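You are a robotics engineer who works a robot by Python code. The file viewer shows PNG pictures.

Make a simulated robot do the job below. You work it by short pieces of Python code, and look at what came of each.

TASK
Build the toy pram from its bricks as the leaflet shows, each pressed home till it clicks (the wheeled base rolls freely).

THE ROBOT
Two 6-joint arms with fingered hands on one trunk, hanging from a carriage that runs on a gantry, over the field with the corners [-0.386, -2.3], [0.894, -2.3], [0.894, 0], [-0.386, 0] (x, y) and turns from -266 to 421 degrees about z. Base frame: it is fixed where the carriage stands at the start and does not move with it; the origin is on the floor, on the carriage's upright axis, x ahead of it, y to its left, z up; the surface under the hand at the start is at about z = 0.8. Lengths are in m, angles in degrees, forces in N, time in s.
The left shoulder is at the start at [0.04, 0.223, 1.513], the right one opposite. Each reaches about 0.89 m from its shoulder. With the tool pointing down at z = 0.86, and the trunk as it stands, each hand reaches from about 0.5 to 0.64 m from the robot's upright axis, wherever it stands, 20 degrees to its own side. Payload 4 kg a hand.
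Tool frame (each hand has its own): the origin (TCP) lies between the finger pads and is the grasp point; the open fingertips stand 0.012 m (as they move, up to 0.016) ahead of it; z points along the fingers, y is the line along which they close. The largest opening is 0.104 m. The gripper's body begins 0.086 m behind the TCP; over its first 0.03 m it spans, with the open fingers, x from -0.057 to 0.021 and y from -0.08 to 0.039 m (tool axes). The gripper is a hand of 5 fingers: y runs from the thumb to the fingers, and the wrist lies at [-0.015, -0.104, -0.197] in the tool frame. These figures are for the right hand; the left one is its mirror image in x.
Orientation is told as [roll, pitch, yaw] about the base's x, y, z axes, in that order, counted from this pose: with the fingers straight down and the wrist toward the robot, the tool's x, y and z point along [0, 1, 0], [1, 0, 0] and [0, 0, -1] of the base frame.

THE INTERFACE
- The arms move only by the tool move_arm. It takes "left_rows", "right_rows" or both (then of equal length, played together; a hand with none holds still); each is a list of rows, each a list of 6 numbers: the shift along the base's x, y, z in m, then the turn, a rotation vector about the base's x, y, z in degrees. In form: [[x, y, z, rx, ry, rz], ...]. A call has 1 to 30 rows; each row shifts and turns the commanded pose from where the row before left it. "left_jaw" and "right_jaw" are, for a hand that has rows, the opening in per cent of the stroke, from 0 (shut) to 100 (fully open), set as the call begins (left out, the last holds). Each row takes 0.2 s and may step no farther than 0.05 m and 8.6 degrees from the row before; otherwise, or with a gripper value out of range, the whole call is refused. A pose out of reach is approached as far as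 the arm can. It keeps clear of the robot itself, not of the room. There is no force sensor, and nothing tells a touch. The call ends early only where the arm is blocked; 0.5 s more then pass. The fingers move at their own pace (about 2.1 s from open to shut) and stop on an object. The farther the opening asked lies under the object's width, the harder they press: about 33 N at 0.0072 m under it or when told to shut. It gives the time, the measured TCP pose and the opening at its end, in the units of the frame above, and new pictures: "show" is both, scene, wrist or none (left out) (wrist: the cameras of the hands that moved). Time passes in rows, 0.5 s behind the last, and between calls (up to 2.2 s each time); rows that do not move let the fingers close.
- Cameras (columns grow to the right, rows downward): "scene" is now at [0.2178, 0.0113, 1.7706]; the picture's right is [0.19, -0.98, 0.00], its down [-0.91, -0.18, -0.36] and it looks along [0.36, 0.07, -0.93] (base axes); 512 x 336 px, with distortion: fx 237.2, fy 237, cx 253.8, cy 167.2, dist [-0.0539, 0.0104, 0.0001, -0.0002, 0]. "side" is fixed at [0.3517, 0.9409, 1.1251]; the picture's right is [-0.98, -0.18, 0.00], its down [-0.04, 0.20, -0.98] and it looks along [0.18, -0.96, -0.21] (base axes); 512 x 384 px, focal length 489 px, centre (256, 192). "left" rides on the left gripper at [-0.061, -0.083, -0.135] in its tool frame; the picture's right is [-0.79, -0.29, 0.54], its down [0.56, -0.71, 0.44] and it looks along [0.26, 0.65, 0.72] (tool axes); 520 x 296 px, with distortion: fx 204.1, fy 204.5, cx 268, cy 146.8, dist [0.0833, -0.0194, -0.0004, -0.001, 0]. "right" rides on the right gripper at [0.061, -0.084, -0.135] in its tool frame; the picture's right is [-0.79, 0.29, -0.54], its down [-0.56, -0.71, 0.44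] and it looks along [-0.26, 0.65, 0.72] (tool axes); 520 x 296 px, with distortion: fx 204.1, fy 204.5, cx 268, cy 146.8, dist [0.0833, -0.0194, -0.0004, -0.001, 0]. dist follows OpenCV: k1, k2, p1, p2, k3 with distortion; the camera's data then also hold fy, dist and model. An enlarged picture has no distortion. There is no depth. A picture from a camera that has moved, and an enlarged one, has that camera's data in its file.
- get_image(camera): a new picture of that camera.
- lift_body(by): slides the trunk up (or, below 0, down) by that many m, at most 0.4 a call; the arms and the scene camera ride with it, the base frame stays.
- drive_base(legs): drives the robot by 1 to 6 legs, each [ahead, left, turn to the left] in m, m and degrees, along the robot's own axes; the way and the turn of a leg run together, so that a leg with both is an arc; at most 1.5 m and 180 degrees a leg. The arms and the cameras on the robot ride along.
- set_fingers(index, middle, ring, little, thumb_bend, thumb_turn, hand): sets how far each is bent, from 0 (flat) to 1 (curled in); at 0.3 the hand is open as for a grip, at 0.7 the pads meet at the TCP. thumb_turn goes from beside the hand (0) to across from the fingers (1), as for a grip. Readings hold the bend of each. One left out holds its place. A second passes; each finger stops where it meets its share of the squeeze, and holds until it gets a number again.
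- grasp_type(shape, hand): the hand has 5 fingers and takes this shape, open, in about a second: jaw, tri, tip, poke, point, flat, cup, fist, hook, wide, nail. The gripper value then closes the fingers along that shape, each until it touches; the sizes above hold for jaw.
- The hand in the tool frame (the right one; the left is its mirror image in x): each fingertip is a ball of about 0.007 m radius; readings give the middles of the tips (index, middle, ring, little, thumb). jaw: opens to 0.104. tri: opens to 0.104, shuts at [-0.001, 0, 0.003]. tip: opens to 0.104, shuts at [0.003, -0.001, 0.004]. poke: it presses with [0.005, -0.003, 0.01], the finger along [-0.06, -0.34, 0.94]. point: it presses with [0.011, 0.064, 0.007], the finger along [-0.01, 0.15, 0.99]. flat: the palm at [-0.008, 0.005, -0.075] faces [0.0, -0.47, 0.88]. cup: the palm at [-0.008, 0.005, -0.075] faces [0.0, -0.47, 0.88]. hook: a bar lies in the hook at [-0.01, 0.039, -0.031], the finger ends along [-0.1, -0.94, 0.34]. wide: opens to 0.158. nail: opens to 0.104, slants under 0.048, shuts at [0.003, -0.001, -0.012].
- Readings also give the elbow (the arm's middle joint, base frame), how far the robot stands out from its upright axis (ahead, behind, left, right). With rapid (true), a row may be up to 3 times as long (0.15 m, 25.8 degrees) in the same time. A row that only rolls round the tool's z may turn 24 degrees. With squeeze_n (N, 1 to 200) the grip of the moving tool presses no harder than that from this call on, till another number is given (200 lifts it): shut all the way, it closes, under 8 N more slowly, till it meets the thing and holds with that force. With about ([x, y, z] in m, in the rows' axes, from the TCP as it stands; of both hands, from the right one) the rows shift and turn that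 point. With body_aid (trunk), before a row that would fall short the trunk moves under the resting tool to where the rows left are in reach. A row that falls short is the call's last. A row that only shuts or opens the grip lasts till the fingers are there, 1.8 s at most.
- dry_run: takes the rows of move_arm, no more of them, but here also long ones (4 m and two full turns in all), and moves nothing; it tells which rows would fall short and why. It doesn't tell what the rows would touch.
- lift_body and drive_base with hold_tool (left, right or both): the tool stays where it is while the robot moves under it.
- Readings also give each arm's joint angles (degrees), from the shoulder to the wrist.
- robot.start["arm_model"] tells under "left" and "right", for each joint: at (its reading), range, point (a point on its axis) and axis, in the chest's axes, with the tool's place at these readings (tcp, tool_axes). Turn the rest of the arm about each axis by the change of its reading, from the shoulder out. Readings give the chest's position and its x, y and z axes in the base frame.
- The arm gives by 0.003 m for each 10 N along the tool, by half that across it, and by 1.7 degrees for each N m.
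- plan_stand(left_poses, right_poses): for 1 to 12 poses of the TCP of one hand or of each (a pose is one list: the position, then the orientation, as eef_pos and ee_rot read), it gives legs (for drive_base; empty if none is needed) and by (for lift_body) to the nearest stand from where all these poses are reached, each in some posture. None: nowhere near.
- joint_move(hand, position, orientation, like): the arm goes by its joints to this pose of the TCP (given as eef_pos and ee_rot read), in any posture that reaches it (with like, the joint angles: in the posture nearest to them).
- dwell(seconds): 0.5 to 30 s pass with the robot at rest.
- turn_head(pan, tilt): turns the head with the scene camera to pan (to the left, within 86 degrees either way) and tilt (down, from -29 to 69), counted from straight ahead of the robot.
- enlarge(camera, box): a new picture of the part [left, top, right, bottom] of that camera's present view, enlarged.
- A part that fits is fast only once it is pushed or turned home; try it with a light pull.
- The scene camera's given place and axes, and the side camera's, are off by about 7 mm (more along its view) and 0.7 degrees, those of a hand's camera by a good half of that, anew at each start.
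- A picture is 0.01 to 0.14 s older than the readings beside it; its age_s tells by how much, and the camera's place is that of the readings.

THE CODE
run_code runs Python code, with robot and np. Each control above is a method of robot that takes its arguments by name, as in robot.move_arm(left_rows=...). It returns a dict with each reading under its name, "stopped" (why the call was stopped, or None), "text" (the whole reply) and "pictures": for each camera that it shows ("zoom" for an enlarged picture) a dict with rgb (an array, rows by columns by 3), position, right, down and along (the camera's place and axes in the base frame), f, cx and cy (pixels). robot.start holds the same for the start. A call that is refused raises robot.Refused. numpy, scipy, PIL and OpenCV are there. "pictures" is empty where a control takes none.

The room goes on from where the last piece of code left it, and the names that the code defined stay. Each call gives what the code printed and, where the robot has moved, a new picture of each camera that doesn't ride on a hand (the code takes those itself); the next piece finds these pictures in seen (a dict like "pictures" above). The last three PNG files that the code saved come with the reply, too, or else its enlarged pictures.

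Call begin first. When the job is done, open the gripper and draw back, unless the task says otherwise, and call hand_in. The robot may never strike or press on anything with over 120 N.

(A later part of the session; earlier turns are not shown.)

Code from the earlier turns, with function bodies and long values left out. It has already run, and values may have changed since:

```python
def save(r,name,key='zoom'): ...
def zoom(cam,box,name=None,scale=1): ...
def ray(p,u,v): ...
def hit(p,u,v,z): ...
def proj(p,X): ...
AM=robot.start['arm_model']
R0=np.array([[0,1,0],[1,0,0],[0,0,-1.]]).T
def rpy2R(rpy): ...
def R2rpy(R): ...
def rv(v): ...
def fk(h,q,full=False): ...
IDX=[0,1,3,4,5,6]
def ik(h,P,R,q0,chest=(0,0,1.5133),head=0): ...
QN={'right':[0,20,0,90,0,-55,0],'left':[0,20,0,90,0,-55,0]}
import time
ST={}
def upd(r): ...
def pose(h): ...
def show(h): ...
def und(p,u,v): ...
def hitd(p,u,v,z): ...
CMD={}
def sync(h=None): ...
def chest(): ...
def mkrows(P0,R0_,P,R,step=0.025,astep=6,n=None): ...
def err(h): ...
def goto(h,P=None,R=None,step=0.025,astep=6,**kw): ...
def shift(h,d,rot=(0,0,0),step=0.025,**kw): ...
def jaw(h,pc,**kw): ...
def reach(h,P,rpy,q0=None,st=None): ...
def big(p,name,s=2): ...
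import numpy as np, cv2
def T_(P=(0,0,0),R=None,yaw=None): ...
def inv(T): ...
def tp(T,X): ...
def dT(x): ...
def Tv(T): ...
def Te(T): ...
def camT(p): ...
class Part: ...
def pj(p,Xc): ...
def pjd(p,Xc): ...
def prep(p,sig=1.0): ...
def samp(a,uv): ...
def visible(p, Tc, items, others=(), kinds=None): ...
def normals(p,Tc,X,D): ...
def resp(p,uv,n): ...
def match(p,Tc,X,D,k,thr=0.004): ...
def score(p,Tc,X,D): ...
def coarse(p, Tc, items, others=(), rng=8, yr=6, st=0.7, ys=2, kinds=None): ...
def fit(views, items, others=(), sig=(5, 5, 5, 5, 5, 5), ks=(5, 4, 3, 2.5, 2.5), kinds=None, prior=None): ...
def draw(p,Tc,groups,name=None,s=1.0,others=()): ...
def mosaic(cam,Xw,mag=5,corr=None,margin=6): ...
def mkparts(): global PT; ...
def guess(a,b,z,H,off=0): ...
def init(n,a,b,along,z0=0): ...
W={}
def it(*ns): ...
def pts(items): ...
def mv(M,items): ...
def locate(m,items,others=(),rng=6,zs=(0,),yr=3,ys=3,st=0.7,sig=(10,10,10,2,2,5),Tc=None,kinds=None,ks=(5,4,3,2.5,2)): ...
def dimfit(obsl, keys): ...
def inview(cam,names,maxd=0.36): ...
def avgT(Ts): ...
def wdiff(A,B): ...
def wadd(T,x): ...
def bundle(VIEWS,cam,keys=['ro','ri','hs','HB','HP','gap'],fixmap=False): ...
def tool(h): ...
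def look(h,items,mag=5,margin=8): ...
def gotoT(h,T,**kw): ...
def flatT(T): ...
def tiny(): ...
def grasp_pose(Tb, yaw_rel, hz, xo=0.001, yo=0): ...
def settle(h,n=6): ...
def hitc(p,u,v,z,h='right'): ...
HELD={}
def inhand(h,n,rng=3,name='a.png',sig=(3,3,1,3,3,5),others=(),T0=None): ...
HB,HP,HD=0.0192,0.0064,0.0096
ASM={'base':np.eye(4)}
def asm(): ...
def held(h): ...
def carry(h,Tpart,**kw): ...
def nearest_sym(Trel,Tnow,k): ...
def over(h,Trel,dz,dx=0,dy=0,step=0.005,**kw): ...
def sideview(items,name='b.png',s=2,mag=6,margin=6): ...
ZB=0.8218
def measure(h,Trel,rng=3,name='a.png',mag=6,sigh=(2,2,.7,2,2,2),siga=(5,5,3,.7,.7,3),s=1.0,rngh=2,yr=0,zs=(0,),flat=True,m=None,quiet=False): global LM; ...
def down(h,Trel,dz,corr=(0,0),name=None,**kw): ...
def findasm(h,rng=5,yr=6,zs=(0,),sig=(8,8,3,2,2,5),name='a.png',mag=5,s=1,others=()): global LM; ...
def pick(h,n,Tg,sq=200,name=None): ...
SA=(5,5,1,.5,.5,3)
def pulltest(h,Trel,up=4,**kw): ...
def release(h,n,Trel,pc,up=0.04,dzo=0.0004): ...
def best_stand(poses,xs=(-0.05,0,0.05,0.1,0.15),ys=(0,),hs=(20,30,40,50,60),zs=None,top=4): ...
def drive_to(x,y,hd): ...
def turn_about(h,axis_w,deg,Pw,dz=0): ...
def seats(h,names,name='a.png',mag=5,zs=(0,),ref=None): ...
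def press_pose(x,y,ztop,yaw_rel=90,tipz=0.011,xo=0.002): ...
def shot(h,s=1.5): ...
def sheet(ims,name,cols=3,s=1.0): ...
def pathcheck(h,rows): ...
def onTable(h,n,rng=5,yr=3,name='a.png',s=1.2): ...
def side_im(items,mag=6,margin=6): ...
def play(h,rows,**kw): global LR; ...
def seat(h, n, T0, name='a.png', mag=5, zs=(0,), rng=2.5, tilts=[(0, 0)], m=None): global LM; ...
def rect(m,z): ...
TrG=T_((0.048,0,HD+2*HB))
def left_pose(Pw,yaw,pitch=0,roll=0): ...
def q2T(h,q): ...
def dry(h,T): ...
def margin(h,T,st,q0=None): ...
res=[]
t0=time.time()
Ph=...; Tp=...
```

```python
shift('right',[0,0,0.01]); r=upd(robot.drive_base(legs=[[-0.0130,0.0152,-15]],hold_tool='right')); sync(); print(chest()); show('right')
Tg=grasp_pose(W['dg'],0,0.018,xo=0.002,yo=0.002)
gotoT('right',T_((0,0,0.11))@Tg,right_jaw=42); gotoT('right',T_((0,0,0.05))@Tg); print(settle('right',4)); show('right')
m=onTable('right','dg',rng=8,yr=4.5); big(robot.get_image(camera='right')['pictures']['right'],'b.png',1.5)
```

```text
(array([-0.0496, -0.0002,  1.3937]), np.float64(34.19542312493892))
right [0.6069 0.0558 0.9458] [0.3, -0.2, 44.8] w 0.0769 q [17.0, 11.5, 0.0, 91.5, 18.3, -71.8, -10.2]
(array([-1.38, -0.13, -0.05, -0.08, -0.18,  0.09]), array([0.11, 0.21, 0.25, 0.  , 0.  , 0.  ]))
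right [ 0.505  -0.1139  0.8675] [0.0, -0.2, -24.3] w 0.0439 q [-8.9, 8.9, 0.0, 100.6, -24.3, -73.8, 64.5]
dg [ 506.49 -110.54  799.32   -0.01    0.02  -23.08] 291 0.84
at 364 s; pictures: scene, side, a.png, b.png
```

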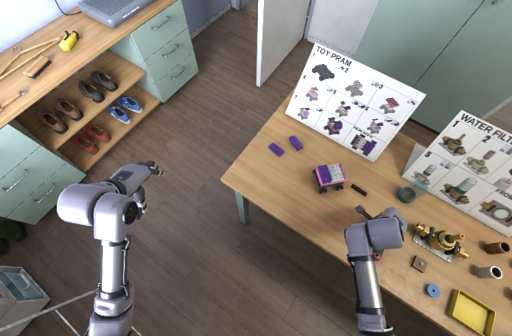

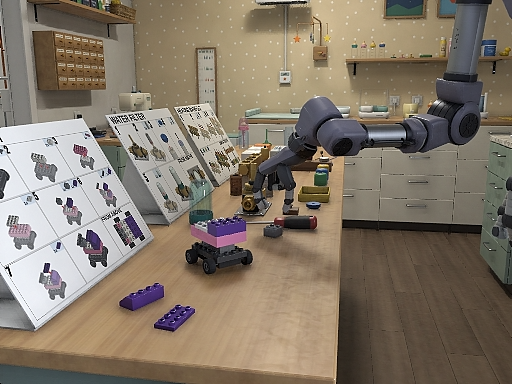

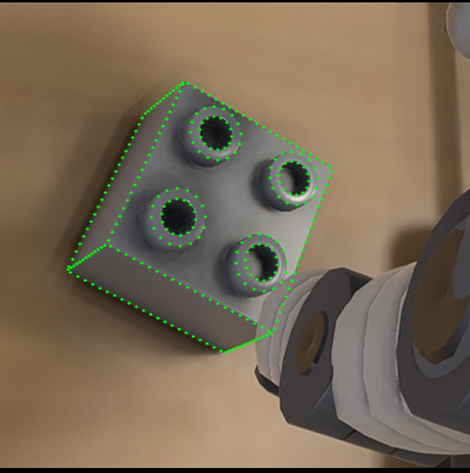

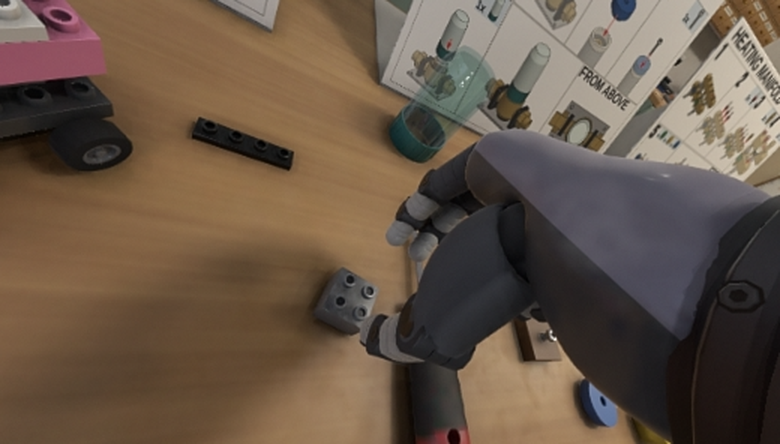

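```python
Tg=grasp_pose(W['dg'],0,0.0185,xo=0.003,yo=0.002); pick('right','dg',Tg)
shift('right',[0,0,0.11],step=0.015)
Trel=nearest_sym(TrG,T_(yaw=69)@held('right')[0][1],4)
over('right',Trel,40,dx=10,step=0.02)
r=upd(robot.drive_base(legs=[[0,0,-17]],hold_tool='right')); sync(); print(chest()); show('right'); show('left')
print(settle('right',4))
d=measure('right',Trel,yr=3,rng=5,siga=SA,mag=5)
```

```text
right [ 0.5107 -0.1089  0.817 ] [-0.3, -0.1, -23.3] w 0.022 q [-7.3, 7.6, 0.0, 89.6, -26.7, -64.8, 67.5]
[[0.0063, 0.019, 0.0038], [-0.0098, 0.0179, 0.0034], [-0.0267, -0.0062, -0.0638], [-0.0424, -0.0094, -0.0692], [-0.0018, -0.0206, 0.0019]]
dg [ 506.72 -111.59  800.34   -0.09    0.92  -22.98] in tool [ -1.37  -3.88 -17.47  -0.09   0.92   0.1 ] {'n': 287, 'inl': 0.47, 'med': 0.33, 'sd': array([0.27, 0.13, 0.37, 0.24, 0.3 , 0.2 ])}
(array([-0.0498, -0.0001,  1.3937]), np.float64(17.505439468970014))
right [0.62   0.0526 0.9258] [0.3, 0.0, 46.1] w 0.0216 q [34.3, -7.7, 0.0, 63.6, 10.1, -64.7, -27.7]
left [0.2933 0.4129 1.0082] [-0.1, 0.0, 7.3] w 0.1037 q [0.2, 11.8, 0.0, 125.2, 15.7, -87.5, -1.6]
(array([ 0.25,  1.05,  0.7 , -0.19, -0.2 , -0.1 ]), array([0.17, 1.01, 0.35, 0.03, 0.03, 0.  ]))
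  held [ -1.52  -3.99 -17.56   0.65   0.83   0.75] 0.58  base [580.85  85.93 822.41  -0.41  -0.13 -43.98] 0.89
OFFSET [ 6.93  2.   38.42 -0.42  0.79  0.73]  arm err [0.1 0.8 0.3] [-0.02 -0.02 -0.  ]
at 378 s; pictures: scene, side, a.png
```

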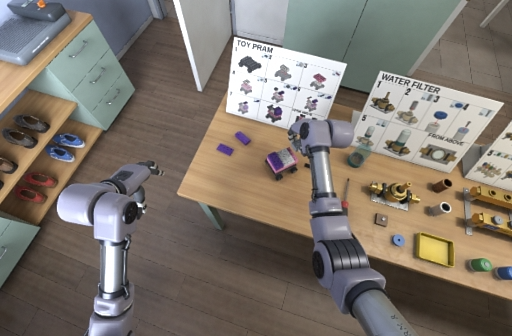

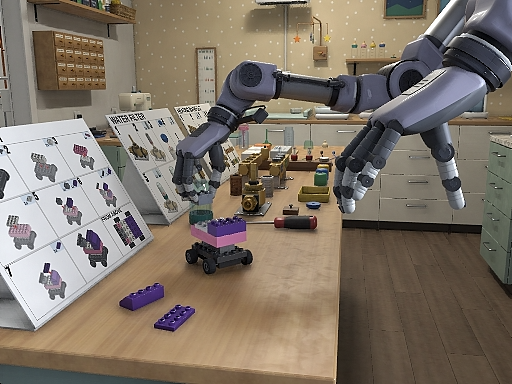

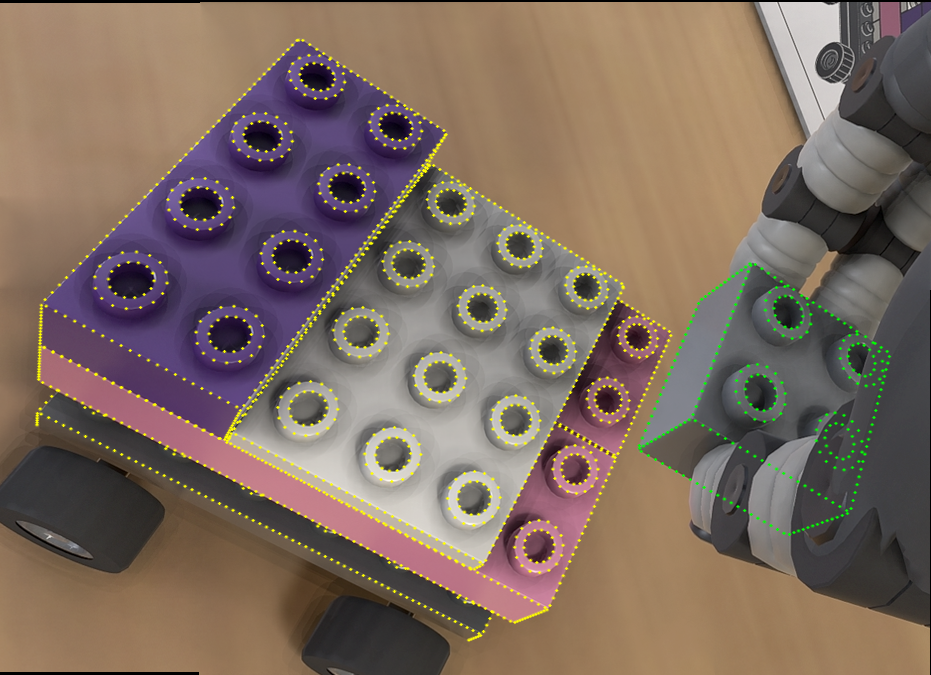

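```python
upd(robot.grasp_type(shape='point',hand='left')); print(settle('left',4)); print(ST['left_fingertips'],ST['left_bend'])
TIPL=np.array(ST['left_fingertips'][0])
B=flatT(W['base']); B[2,3]=ZB
Ph=tp(B,np.array([-0.032,0,HD+3*HB+0.007]))
Tl=left_pose(Ph,-60,-20); c,hd=chest(); print(Tl[:3,3],margin('left',Tl,(*c,hd),q0=[20,0,0,60,40,-60,-80]))
Tl1=T_((-0.04,0.07,0.07))@Tl; print(dry('left',Tl1))
gotoT('left',Tl1,step=0.02,astep=5); gotoT('left',T_((0,0,0.035))@Tl,step=0.012); print(settle('left',4)); show('left')
big(robot.get_image(camera='right')['pictures']['right'],'a.png',1.5); big(robot.get_image(camera='left')['pictures']['left'],'b.png',1.5)
```

```text
(array([-1.95, -1.27,  0.77,  0.  ,  0.  , -0.08]), array([1.25, 0.69, 0.65, 0.  , 0.  , 0.04]))
[[-0.0114, 0.0632, 0.0], [0.0103, -0.007, -0.0577], [0.0258, -0.01, -0.0627], [0.0425, -0.0107, -0.0676], [-0.0179, 0.0313, -0.0271]] [0.29, 1.0, 1.0, 1.0, 0.99, 0.87]
[0.538  0.1653 0.8744] (np.float64(7.208891993596023), array([ 51.3311,  -9.713 ,   0.    ,  19.2089,  55.6341, -61.5086, -95.0775]))
every row is in reach
(array([ 2.67, -1.63, -0.31, -0.19, -0.08, -0.11]), array([0.22, 0.36, 0.68, 0.02, 0.04, 0.01]))
left [0.541  0.1633 0.9098] [0.0, -20.2, -60.1] w 0.0962 q [41.4, -11.1, 0.0, 44.6, 48.1, -71.3, -81.6]
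at 390 s; pictures: scene, side, a.png, b.png
```

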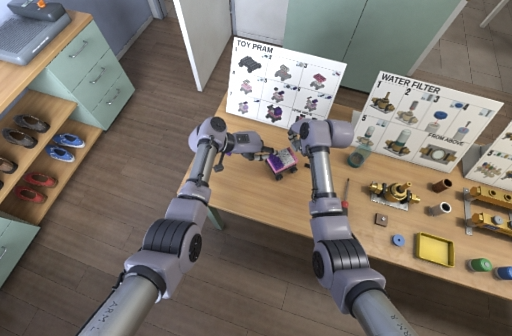

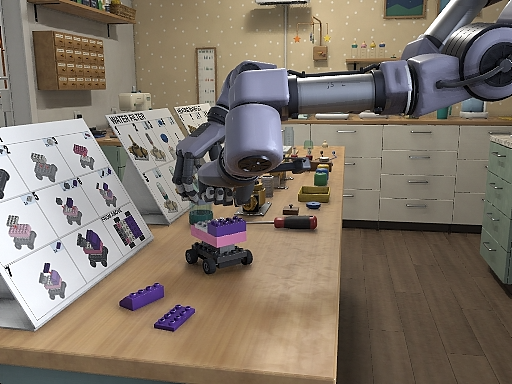

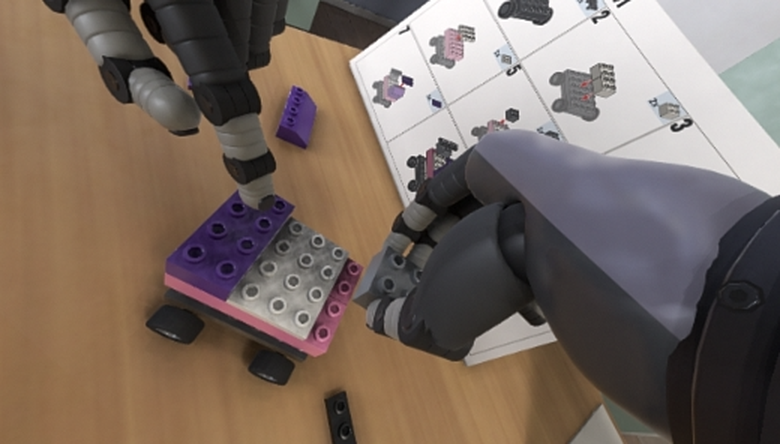

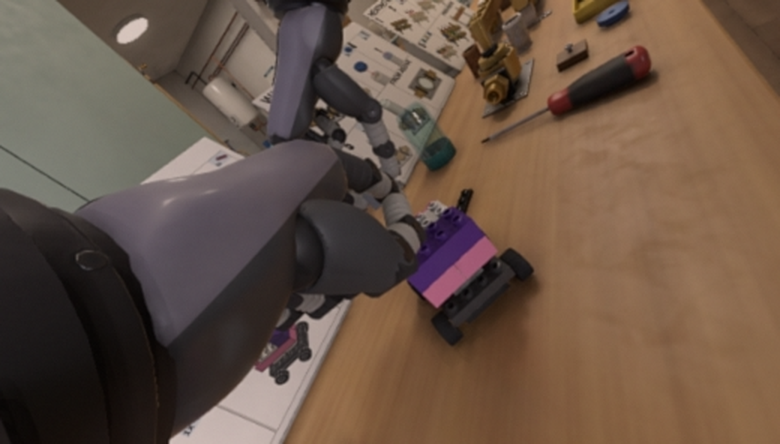

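```python
TIPL=np.array(ST['left_fingertips'][0]); Tl=left_pose(Ph,-60,-20)
gotoT('left',T_((0,0,0.010))@Tl,step=0.006); print(err('left'))
def hand_im(h,items,mag=4,margin=25):
    m=look(h,items,mag=mag,margin=margin); return m,(255*(m['rgb']/255.)**0.75).astype(np.uint8)
def mark(m,im,Pw,c=(0,255,0)):
    im=im.copy()
    for u,v in pj(m,tp(inv(m['T']),np.atleast_2d(Pw))): cv2.drawMarker(im,(int(u),int(v)),c,cv2.MARKER_CROSS,12,1)
    return im
pu=[(PT['pu'],W['base']@ASM['pu'])]
m,im=hand_im('right',pu); ims=[mark(m,im,[Ph+[0,0,0.010],Ph-[0,0,0.007]])]; ims.append(side_im(asm(),margin=14)); sheet(ims,'a.png',2,1.0)
```

```text
(array([-0.7,  1.2,  0.2]), array([0.31, 0.07, 0.23]))
at 391 s; pictures: scene, side, a.png
```

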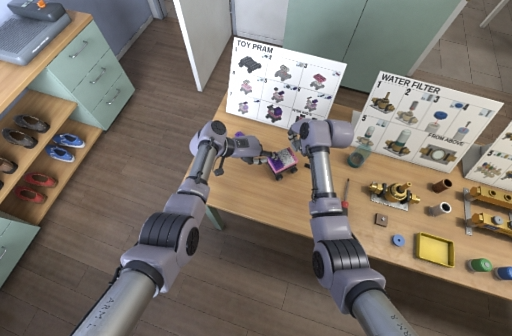

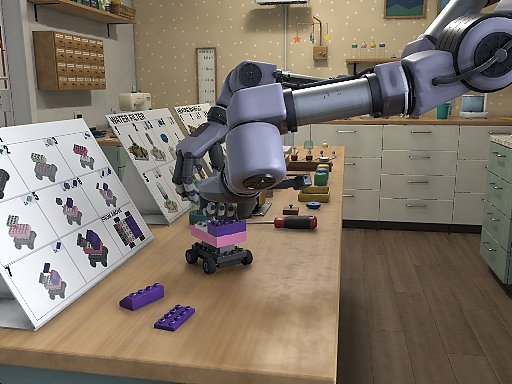

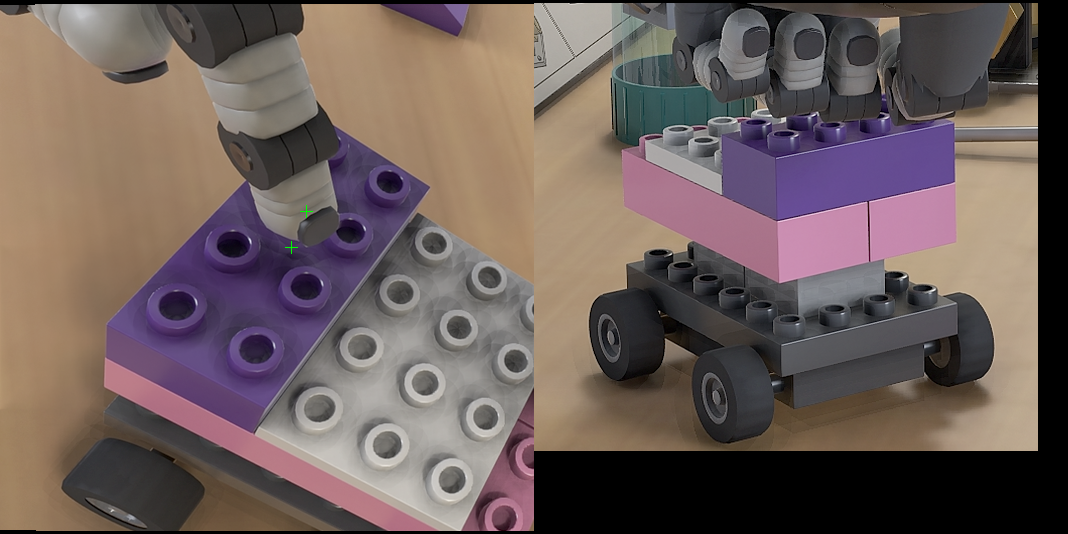

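```python
Tl=T_(B[:3,0]*0.0015)@Tl
for dz in (3,0,-2):
    gotoT('left',T_((0,0,dz*1e-3))@Tl,step=0.002); print(dz,err('left'),ST['left_fingertips'][0])
over('right',Trel,14,dx=1.5,step=0.008)
d=measure('right',Trel,yr=3,rng=4,siga=SA,mag=5)
ms=sideview(asm()+held('right'),s=1.5,margin=10)
```

```text
3 (array([-0.8,  2.2,  1.5]), array([0.26, 0.15, 0.2 ])) [-0.0114, 0.0632, 0.0]
0 (array([-1.1,  0.4,  0.1]), array([0.17, 0.1 , 0.3 ])) [-0.0114, 0.0632, 0.0]
-2 (array([0.7, 0.9, 2.4]), array([ 0.13, -0.03,  0.53])) [-0.0123, 0.0638, 0.0002]
  held [ -1.72  -3.03 -17.54   0.61   0.64  -1.66] 0.56  base [581.56  86.23 821.37  -0.12  -0.19 -44.21] 0.8
OFFSET [ 0.31 -0.4  15.01 -0.07  0.05 -2.17]  arm err [0.7 0.2 0.8] [0.16 0.07 0.32]
at 395 s; pictures: scene, side, a.png, b.png
```

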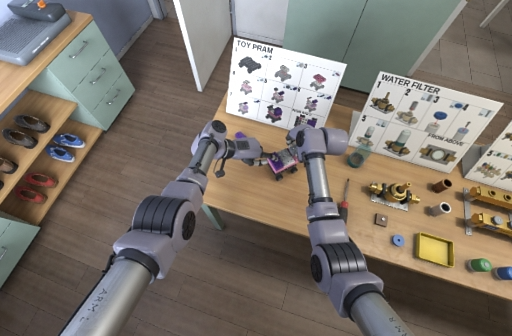

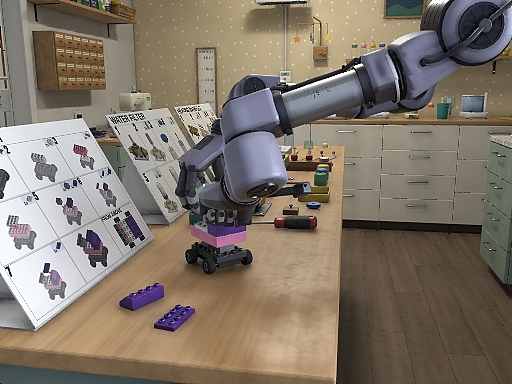

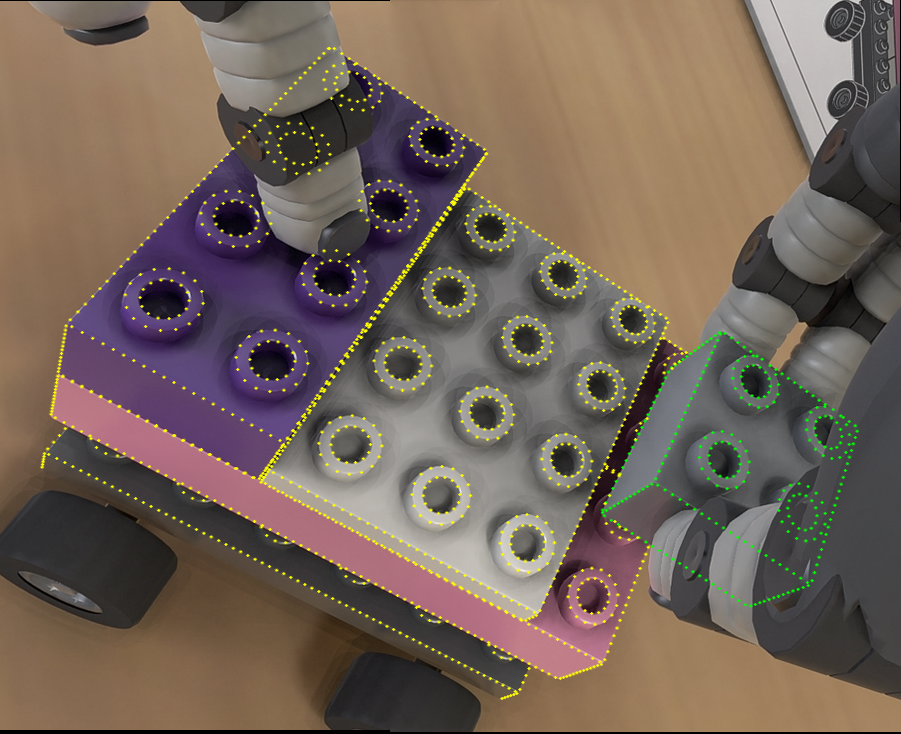

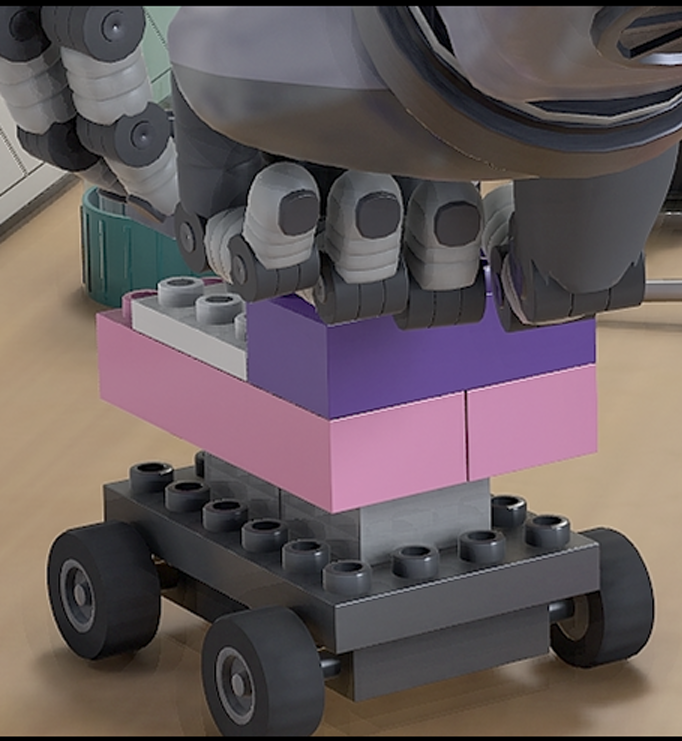

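```python
def meanyaw(h,y):
    n,T=HELD[h]; cur=Te(T_(R=R0)@T)[5]; dy=(y-cur+45)%90-45; HELD[h]=(n,T@T_(yaw=dy))
meanyaw('right',-0.6); over('right',Trel,8,dx=1.2); d=measure('right',Trel,yr=1.5,siga=SA,mag=5,name=None)
meanyaw('right',-0.6); over('right',Trel,5.4,dx=0.7); d=measure('right',Trel,yr=1.5,siga=SA,mag=5,name=None)
d=down('right',Trel,0.5,(-d[0]*.9,-d[1]*.9),yr=1.5,mag=5)
d=down('right',Trel,1.5,(-d[0]*.7,-d[1]*.7),yr=1.5,mag=5,name='a.png')
```

```text
held [ -1.75  -3.05 -17.51   0.5    0.62  -1.7 ] 0.55  base [581.1   86.64 821.84  -0.36  -0.05 -43.94] 0.75
OFFSET [ 1.71 -0.46  7.67  0.25 -0.24 -1.38]  arm err [ 1.4 -0.4 -0.5] [ 0.23 -0.06  0.01]
  held [ -1.73  -3.11 -17.56   0.42   0.64  -1.72] 0.55  base [582.06  86.86 821.4   -0.22  -0.06 -44.17] 0.75
OFFSET [ 0.22 -0.5   5.78 -0.16 -0.08 -0.89]  arm err [ 0.  -0.7  0.1] [0.08 0.01 0.24]
  held [ -1.65  -3.23 -17.63   0.17   0.63  -1.7 ] 0.51  base [581.98  86.46 821.91  -0.16  -0.03 -44.15] 0.75
OFFSET [-0.11  0.44  4.73 -0.21 -0.35 -0.89]  arm err [ 1.  -0.9  0.7] [0.01 0.08 0.24]
  held [ -1.67  -2.87 -17.55   1.22   0.59  -1.78] 0.52  base [581.22  87.16 820.92  -0.28  -0.15 -44.2 ] 0.78
OFFSET [ 0.76  0.06  4.19 -0.05  0.82 -0.92]  arm err [ 0.4 -1.4  0.1] [0.08 0.01 0.24]
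at 398 s; pictures: scene, side, a.png
```

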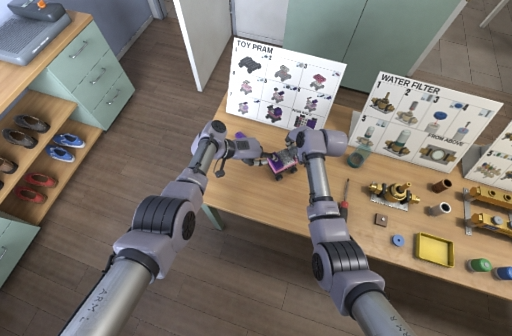

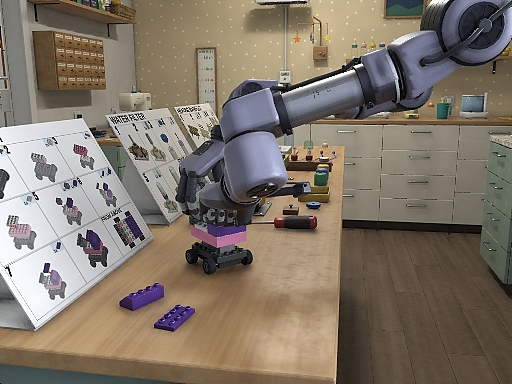

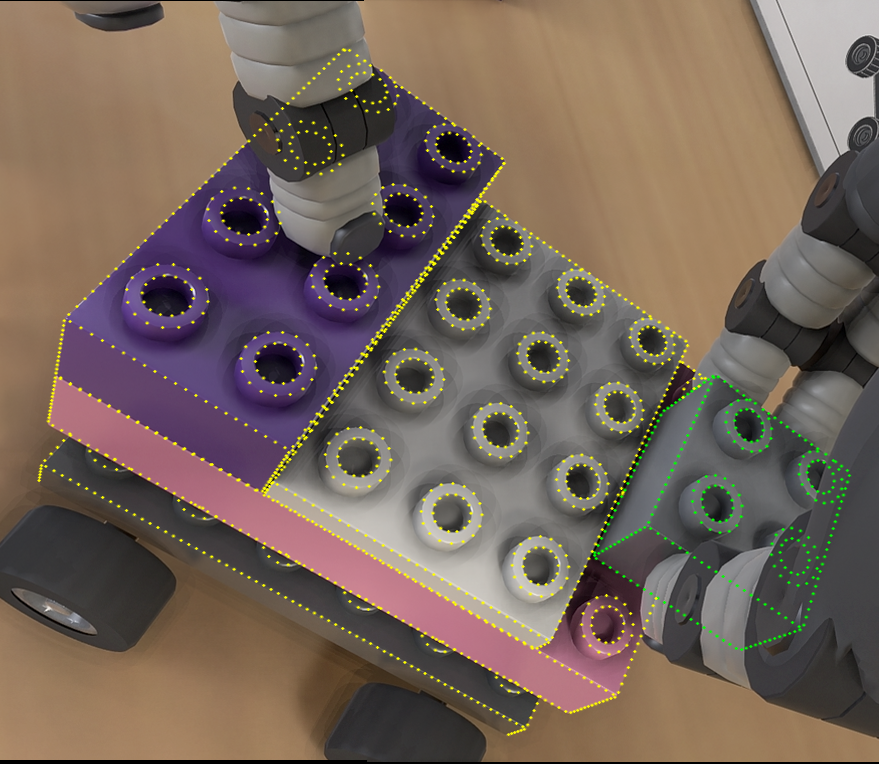

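```python
turn_about('right',[0,0,1],0.8,held('right')[0][1][:3,3],dz=-0.7)
d=down('right',Trel,0,(-0.6,0),yr=1.5,mag=5)
d=down('right',Trel,1.2,(-d[0]*.6,-d[1]*.6),yr=1.5,mag=5)
d=down('right',Trel,1.2,(-d[0]*.6,-d[1]*.6),yr=1.5,mag=5,zs=(-1,1))
```

```text
held [ -1.7   -3.4  -17.51   0.54   0.69  -0.93] 0.52  base [581.53  87.39 821.51  -0.31  -0.15 -43.88] 0.79
OFFSET [ 0.62 -0.64  4.34 -0.12  0.13  0.4 ]  arm err [ 1.5 -2.1  0. ] [-0.07  0.15 -0.06]
  held [ -1.77  -3.48 -17.44   0.61   0.88  -1.08] 0.51  base [581.43  87.2  821.38  -0.24  -0.11 -44.06] 0.77
OFFSET [ 0.23  0.11  3.38 -0.38  0.16  0.43]  arm err [ 1.3 -0.7  0.8] [ 0.08  0.15 -0.16]
  held [ -1.76  -3.32 -17.48   1.45   0.91  -1.04] 0.48  base [581.04  87.37 820.72  -0.21  -0.11 -44.03] 0.77
OFFSET [ 0.33  0.19  2.8  -0.44  1.    0.44]  arm err [ 1.8 -0.8  1.5] [ 0.08  0.15 -0.16]
at 400 s; pictures: scene, side, 1504_zoom.png, 1505_zoom.png, 1506_zoom.png
```

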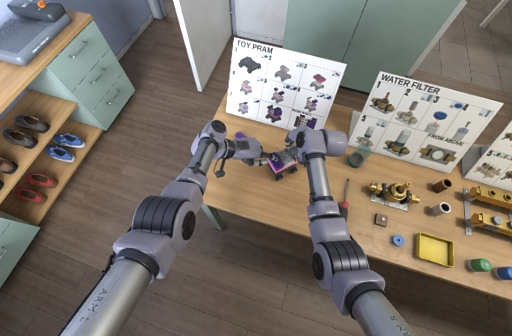

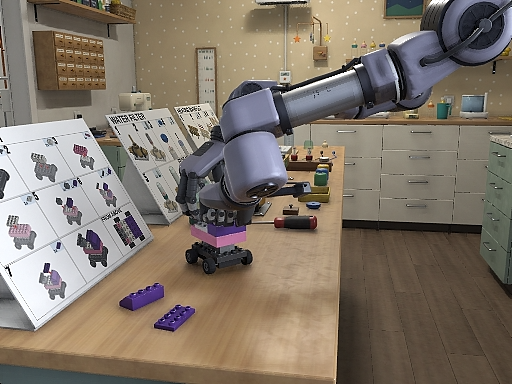

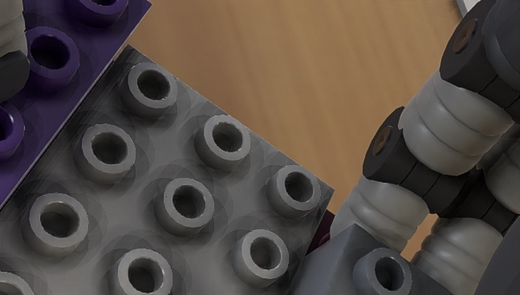

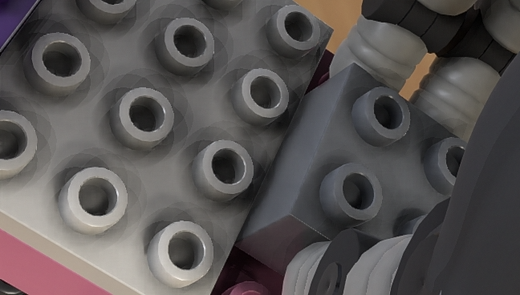

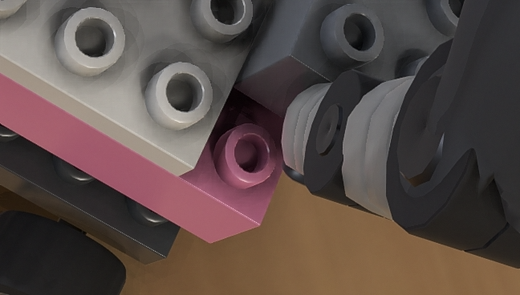

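```python
turn_about('right',W['base'][:3,1],-1.5,held('right')[0][1][:3,3],dz=0.5)
d=down('right',Trel,1.5,yr=1.5,mag=5,zs=(-1,1))
d=down('right',Trel,2,yr=1.5,mag=5,zs=(-1,1))
d=down('right',Trel,1.5,yr=1.5,mag=5,zs=(-1,1),name='a.png'); print(err('left'))
```

```text
held [ -1.91  -3.25 -17.37   1.61   0.99  -0.82] 0.45  base [580.99  87.33 820.21  -0.11   0.03 -43.92] 0.76
OFFSET [ 0.14  0.09  1.54 -0.64 -0.48  0.55]  arm err [ 1.7 -1.2  2.1] [-0.11  0.19 -0.27]
  held [ -1.96  -2.82 -17.23   1.97   0.72  -1.28] 0.45  base [580.64  87.63 819.61  -0.15   0.09 -43.93] 0.76
OFFSET [ 0.12  0.03  0.31 -0.31 -0.18  0.09]  arm err [ 2.8 -0.6  1.6] [-0.25  0.04 -0.07]
  held [ -2.08  -2.82 -17.14   2.01   0.69  -1.36] 0.43  base [580.55  87.55 818.17  -0.17   0.11 -43.92] 0.77
OFFSET [ 0.12  0.02  0.35 -0.26 -0.15  0.01]  arm err [ 3.1 -0.6  3. ] [-0.25  0.04 -0.07]
(array([0.4, 0.4, 2.6]), array([-0.09, -0.05,  0.3 ]))
at 402 s; pictures: scene, side, a.png
```

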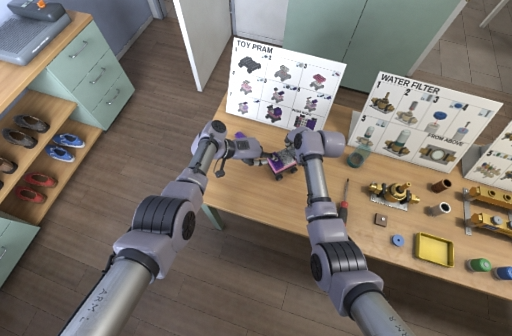

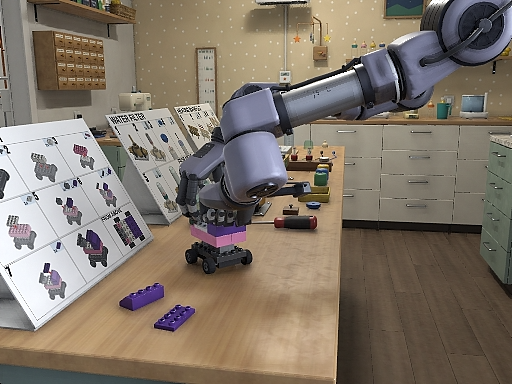

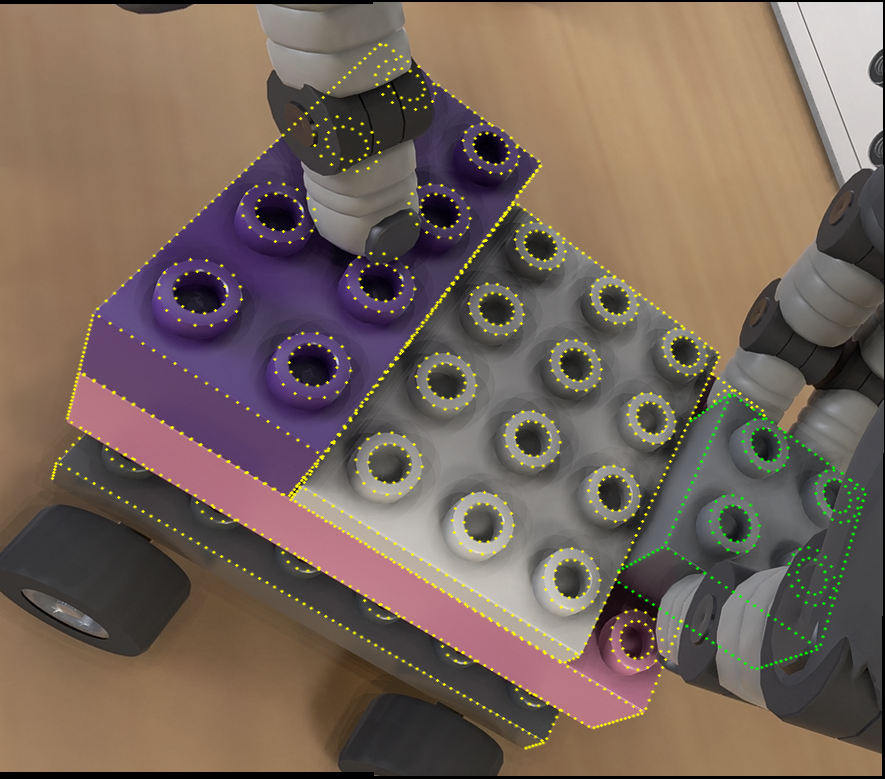

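```python
d=down('right',Trel,1.5,yr=1.5,mag=5,zs=(-1,1))
turn_about('right',W['base'][:3,1],1.0,held('right')[0][1][:3,3],dz=-3.5); print(err('right'))
TrelG=Trel.copy(); release('right','dg',Trel,42,dzo=0.0003,up=0.035)
goto('right',CMD['right'][0]+W['base'][:3,0]*0.02,[0,0,46])
d=seat('right','dg',TrelG,zs=(-2,0,2))
```

```text
held [ -2.24  -2.78 -16.96   2.16   0.73  -1.27] 0.43  base [580.36  87.45 816.95  -0.17   0.16 -43.88] 0.77
OFFSET [ 0.1   0.03  0.3  -0.3  -0.06  0.06]  arm err [ 3.  -0.8  4.8] [-0.25  0.04 -0.07]
(array([ 1.8, -1.3,  2. ]), array([-0.26, -0.08,  0.03]))
base [580.76  86.08 821.39  -0.23  -0.2  -44.11] 0.79 
 dg [-0.05  0.11  0.22  0.03  0.31  0.19] 267 0.93  corner gaps [(64, -16, 0.1), (32, -16, 0.3), (64, 16, 0.1), (32, 16, 0.3)]
at 408 s; pictures: scene, side, a.png
```

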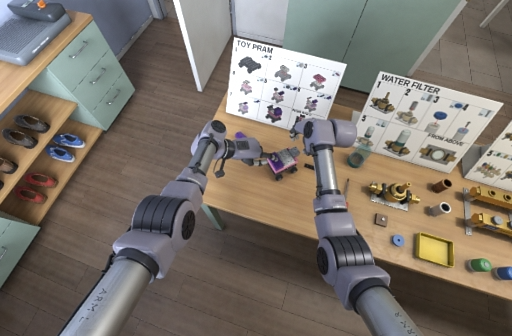

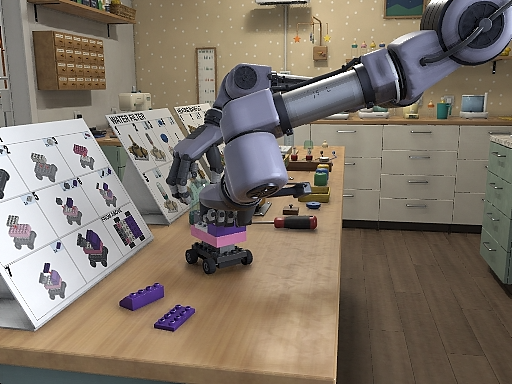

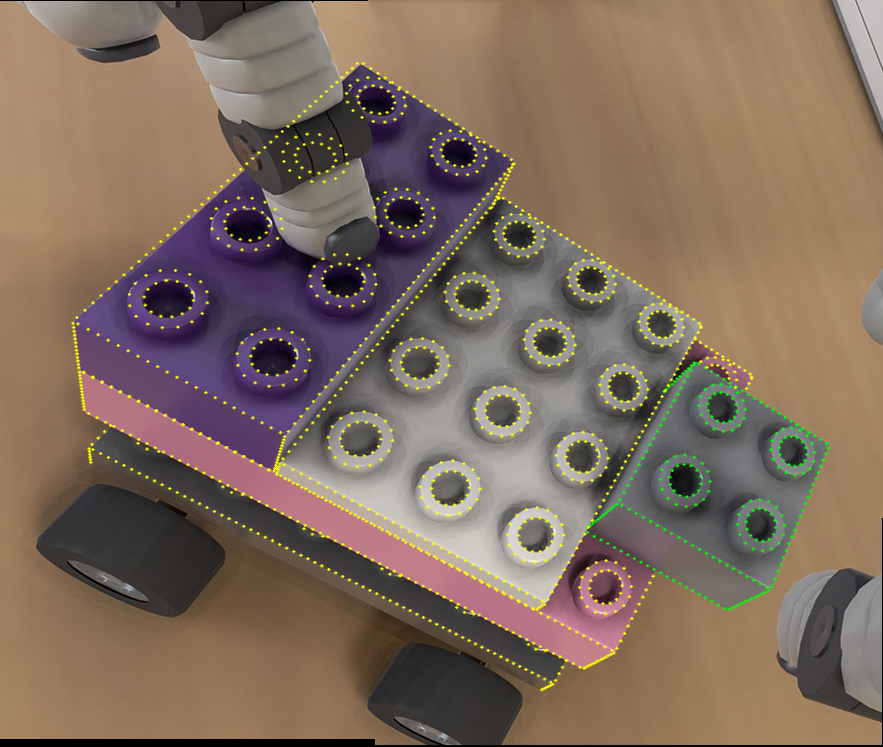

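```python
ASM['dg']=T_((0,0,0.0003))@TrelG
shift('left',[0,0,0.012],step=0.003); shift('left',[-0.01,0.02,0.04],step=0.01); goto('left',(0.36,0.37,1.01),[0,0,0],step=0.02,astep=5); show('left')
Rp=np.array([[0,1,0],[0,0,-1],[-1,0,0.]]).T; print(np.linalg.det(Rp))
def pinch_pose(Bq,back=0): return Bq@T_((0.0605+back,0.0,HD+2*HB+0.016),Rp)
res=[]; t0=time.time()
Q0=[[20,10,0,80,a,b,c] for a,b,c in ((90,-60,90),(90,-60,-120),(-90,60,90),(-90,-60,-90),(0,30,160),(0,30,-160),(140,-40,40),(-140,-40,-40),(90,60,90))]
for pyaw in (-44,-80,-110,-140):
  Bq=T_((0.57,0.075,ZB),yaw=pyaw); Tq=pinch_pose(Bq)
  for x in (0.0,0.08):
    for hd in (20,35,50):
        st=(x,0,1.393,hd); best=max((margin('right',Tq,st,q0=q0) for q0 in Q0),key=lambda r:r[0])
        res.append((round(float(best[0]),1),pyaw,st,best[1][IDX].round().astype(int).tolist()))
res.sort(reverse=True)
for py in (-44,-80,-110,-140):
    for r_ in [r for r in res if r[1]==py][:3]: print(r_)
print(time.time()-t0); tiny()
```

```text
left [0.357  0.3722 1.0116] [0.0, 0.2, 0.0] w 0.0961 q [10.6, -1.6, 0.0, 115.4, 8.9, -90.6, -14.6]
1.0
(24.5, -44, (0.08, 0, 1.393, 50), [3, 41, 66, 94, -90, 71])
(12.2, -44, (0.08, 0, 1.393, 35), [27, 22, 49, 68, -103, 65])
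(-3.1, -44, (0.0, 0, 1.393, 50), [34, 37, 22, 75, -98, 51])
(44.3, -80, (0.0, 0, 1.393, 50), [-15, 43, 59, -61, 59, -115])
(42.5, -80, (0.08, 0, 1.393, 35), [-10, 32, 94, 83, -65, 102])
(42.1, -80, (0.0, 0, 1.393, 35), [6, 31, 75, 84, -72, 95])
(27.2, -110, (0.0, 0, 1.393, 35), [-16, 24, 102, 60, -42, 132])
(25.8, -110, (0.0, 0, 1.393, 20), [2, 15, 70, -108, 52, -84])
(25.3, -110, (0.08, 0, 1.393, 35), [-27, 18, 112, 52, -40, 133])
(15.3, -140, (0.0, 0, 1.393, 20), [-10, 4, 88, -144, 31, -41])
(10.9, -140, (0.08, 0, 1.393, 20), [-22, 0, 98, -145, 29, -44])
(7.1, -140, (0.0, 0, 1.393, 35), [-20, 20, 98, -157, 25, -5])
23.743147134780884
at 414 s; pictures: scene, side, a.png
```

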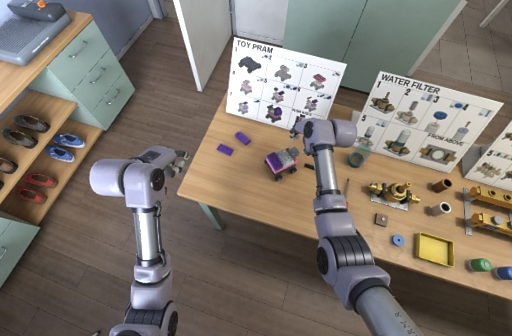

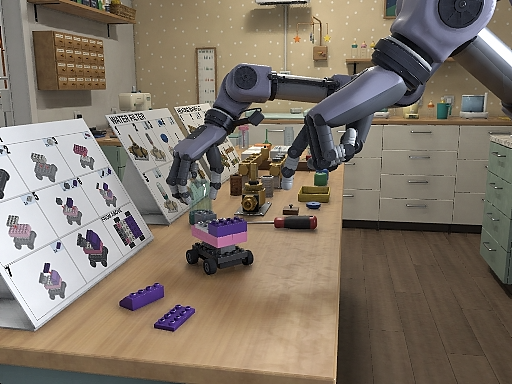

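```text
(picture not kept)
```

```python
goto('right',(0.59,0.075,0.945),[0,0,46])
r=upd(robot.drive_base(legs=[[0,0,25]],hold_tool='right')); sync(); print(chest()); show('left')
jaw('right',78); print(settle('right',4))
def refind(h,name=None,rng=5,yr=3,mag=5):
    T=flatT(W['base']); T[2,3]=ZB; W['base']=T
    return findasm(h,rng=rng,yr=yr,sig=(8,8,1.5,.4,.4,5),zs=(-2,0,2),name=name,mag=mag)
m=refind('right',name='a.png')
Tgoal=T_((0.555,0.095,ZB),yaw=-90)
Gb=grasp_pose(np.eye(4),90,HD+HB+0.015,xo=0.001,yo=0.001); c,hd=chest()
for T in (flatT(W['base'])@Gb,Tgoal@Gb,T_((0,0,0.08))@Tgoal@Gb): print(T[:3,3],margin('right',T,(*c,hd)))
```

```text
(array([-0.0493,  0.0005,  1.3947]), np.float64(42.694169116687235))
left [0.1599 0.511  1.0126] [0.0, 0.2, 25.4] w 0.0961 q [10.6, -1.6, 0.0, 115.4, 9.0, -90.6, -14.6]
(array([-0.15, -0.02,  0.07,  0.  ,  0.  ,  0.1 ]), array([0.05, 0.04, 0.28, 0.  , 0.  , 0.  ]))
base [581.08  87.3  822.74  -0.4   -0.02 -43.92] 1549 0.82
[0.5811 0.0887 0.8665] (np.float64(25.84442277355569), array([  6.8724,  14.8444,   0.    ,  88.2457,  17.517 , -58.2618,  -4.5196]))
[0.556  0.096  0.8656] (np.float64(11.234216528009227), array([  7.3317,   0.2342,   0.    ,  84.1098, -26.5112, -65.0118,  48.3506]))
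[0.556  0.096  0.9456] (np.float64(11.112223201597873), array([  9.2457,   0.1122,   0.    ,  97.1227, -24.5023, -78.4976,  41.5918]))
at 422 s; pictures: scene, side, a.png
```

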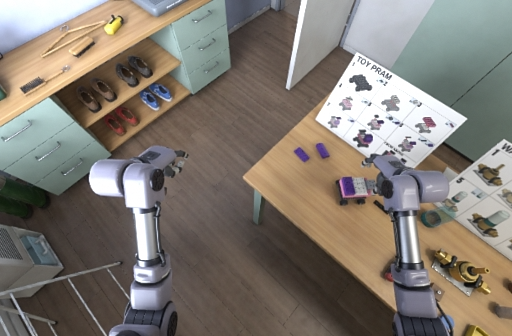

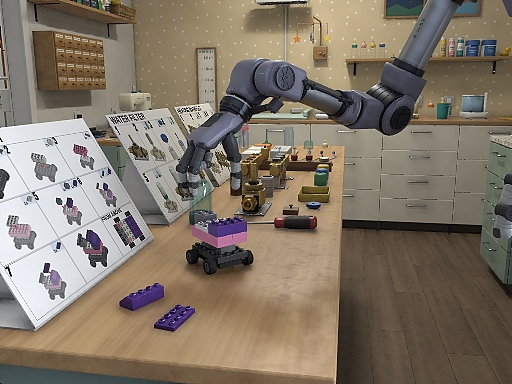

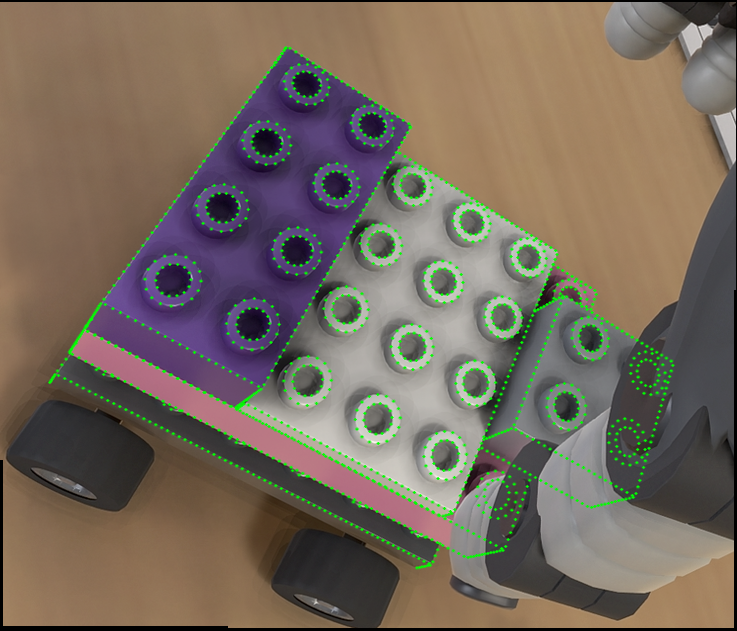

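```python
def move_pram(Tgoal,Gb,pc=78,sq=20):
    Bq=flatT(W['base']); Tg=Bq@Gb
    gotoT('right',T_((0,0,0.05))@Tg,step=0.012); gotoT('right',Tg,step=0.006); print(err('right'))
    jaw('right',0,squeeze_n=sq); play('right',[[0.]*6]*2); print(ST['right_grip_width'],[ST['right_fingertips'][k] for k in (0,1,4)])
    shift('right',[0,0,0.012],step=0.003); im=side_im(asm(),margin=14)
    Tgoal=Tgoal.copy(); Tgoal[2,3]=Bq[2,3]
    gotoT('right',T_((0,0,0.012))@Tgoal@Gb,step=0.006,astep=3); gotoT('right',T_((0,0,-0.0003))@Tgoal@Gb,step=0.003)
    jaw('right',pc,squeeze_n=200); play('right',[[0.]*6]); shift('right',[0,0,0.07],step=0.008); W['base']=Tgoal; return im
im=move_pram(Tgoal,Gb)
shift('right',W['base'][:3,0]*0.025)
m=refind('right',yr=4.5); sheet([im,side_im(asm())],'b.png',2,1.2)
```

```text
(array([-0.6,  1.3, -1.7]), array([-0.07, -0.07,  0.22]))
0.0561 [[0.0089, 0.0353, 0.0045], [-0.0101, 0.0354, 0.0039], [-0.0002, -0.0381, 0.0029]]
base [553.99  94.64 823.35  -0.35   0.   -90.15] 1541 0.83
at 443 s; pictures: scene, side, b.png
```

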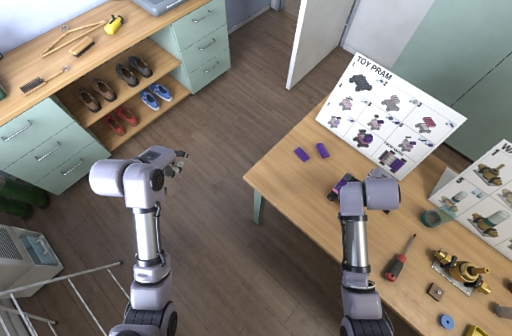

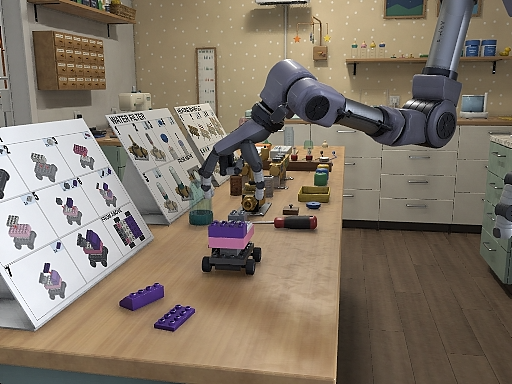

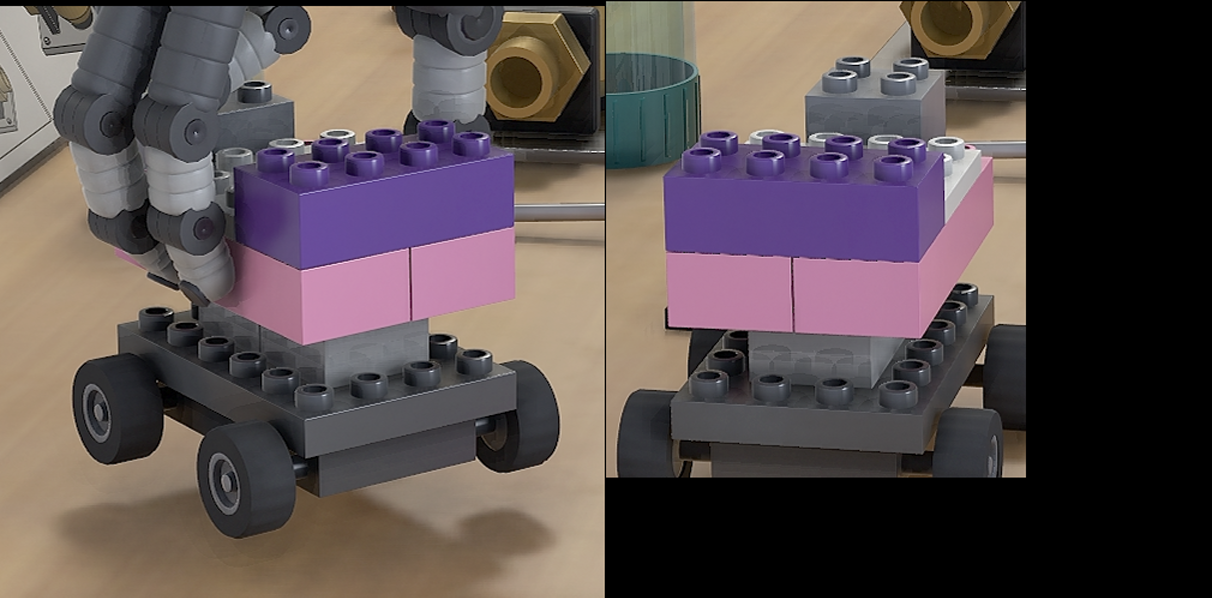

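```python
goto('right',(0.60,-0.02,0.945),[0,0,-3]); upd(robot.grasp_type(shape='nail',hand='right'))
Tg=grasp_pose(W['bk'],0,0.0,xo=-0.004,yo=0.001)
gotoT('right',T_((0,0,0.07))@Tg,right_jaw=24); gotoT('right',T_((0,0,0.035))@Tg,step=0.01); play('right',[[0.]*6]*4); print(settle('right',4)); print(ST['right_grip_width'],[ST['right_fingertips'][k] for k in (0,1,4)])
m=onTable('right','bk',rng=5,yr=3); zoom('side',[170,150,290,280],'b.png',1.6)
```

```text
(array([-1.47,  1.11, -1.47,  0.07, -0.  ,  0.06]), array([0.08, 0.41, 0.95, 0.04, 0.  , 0.  ]))
0.0245 [[0.0076, 0.019, -0.0124], [-0.0094, -0.0036, -0.0471], [0.0002, -0.0208, -0.0128]]
bk [618.25 -32.91 799.4   -0.01   0.03  -2.85] 300 0.61
at 451 s; pictures: scene, side, a.png, b.png
```

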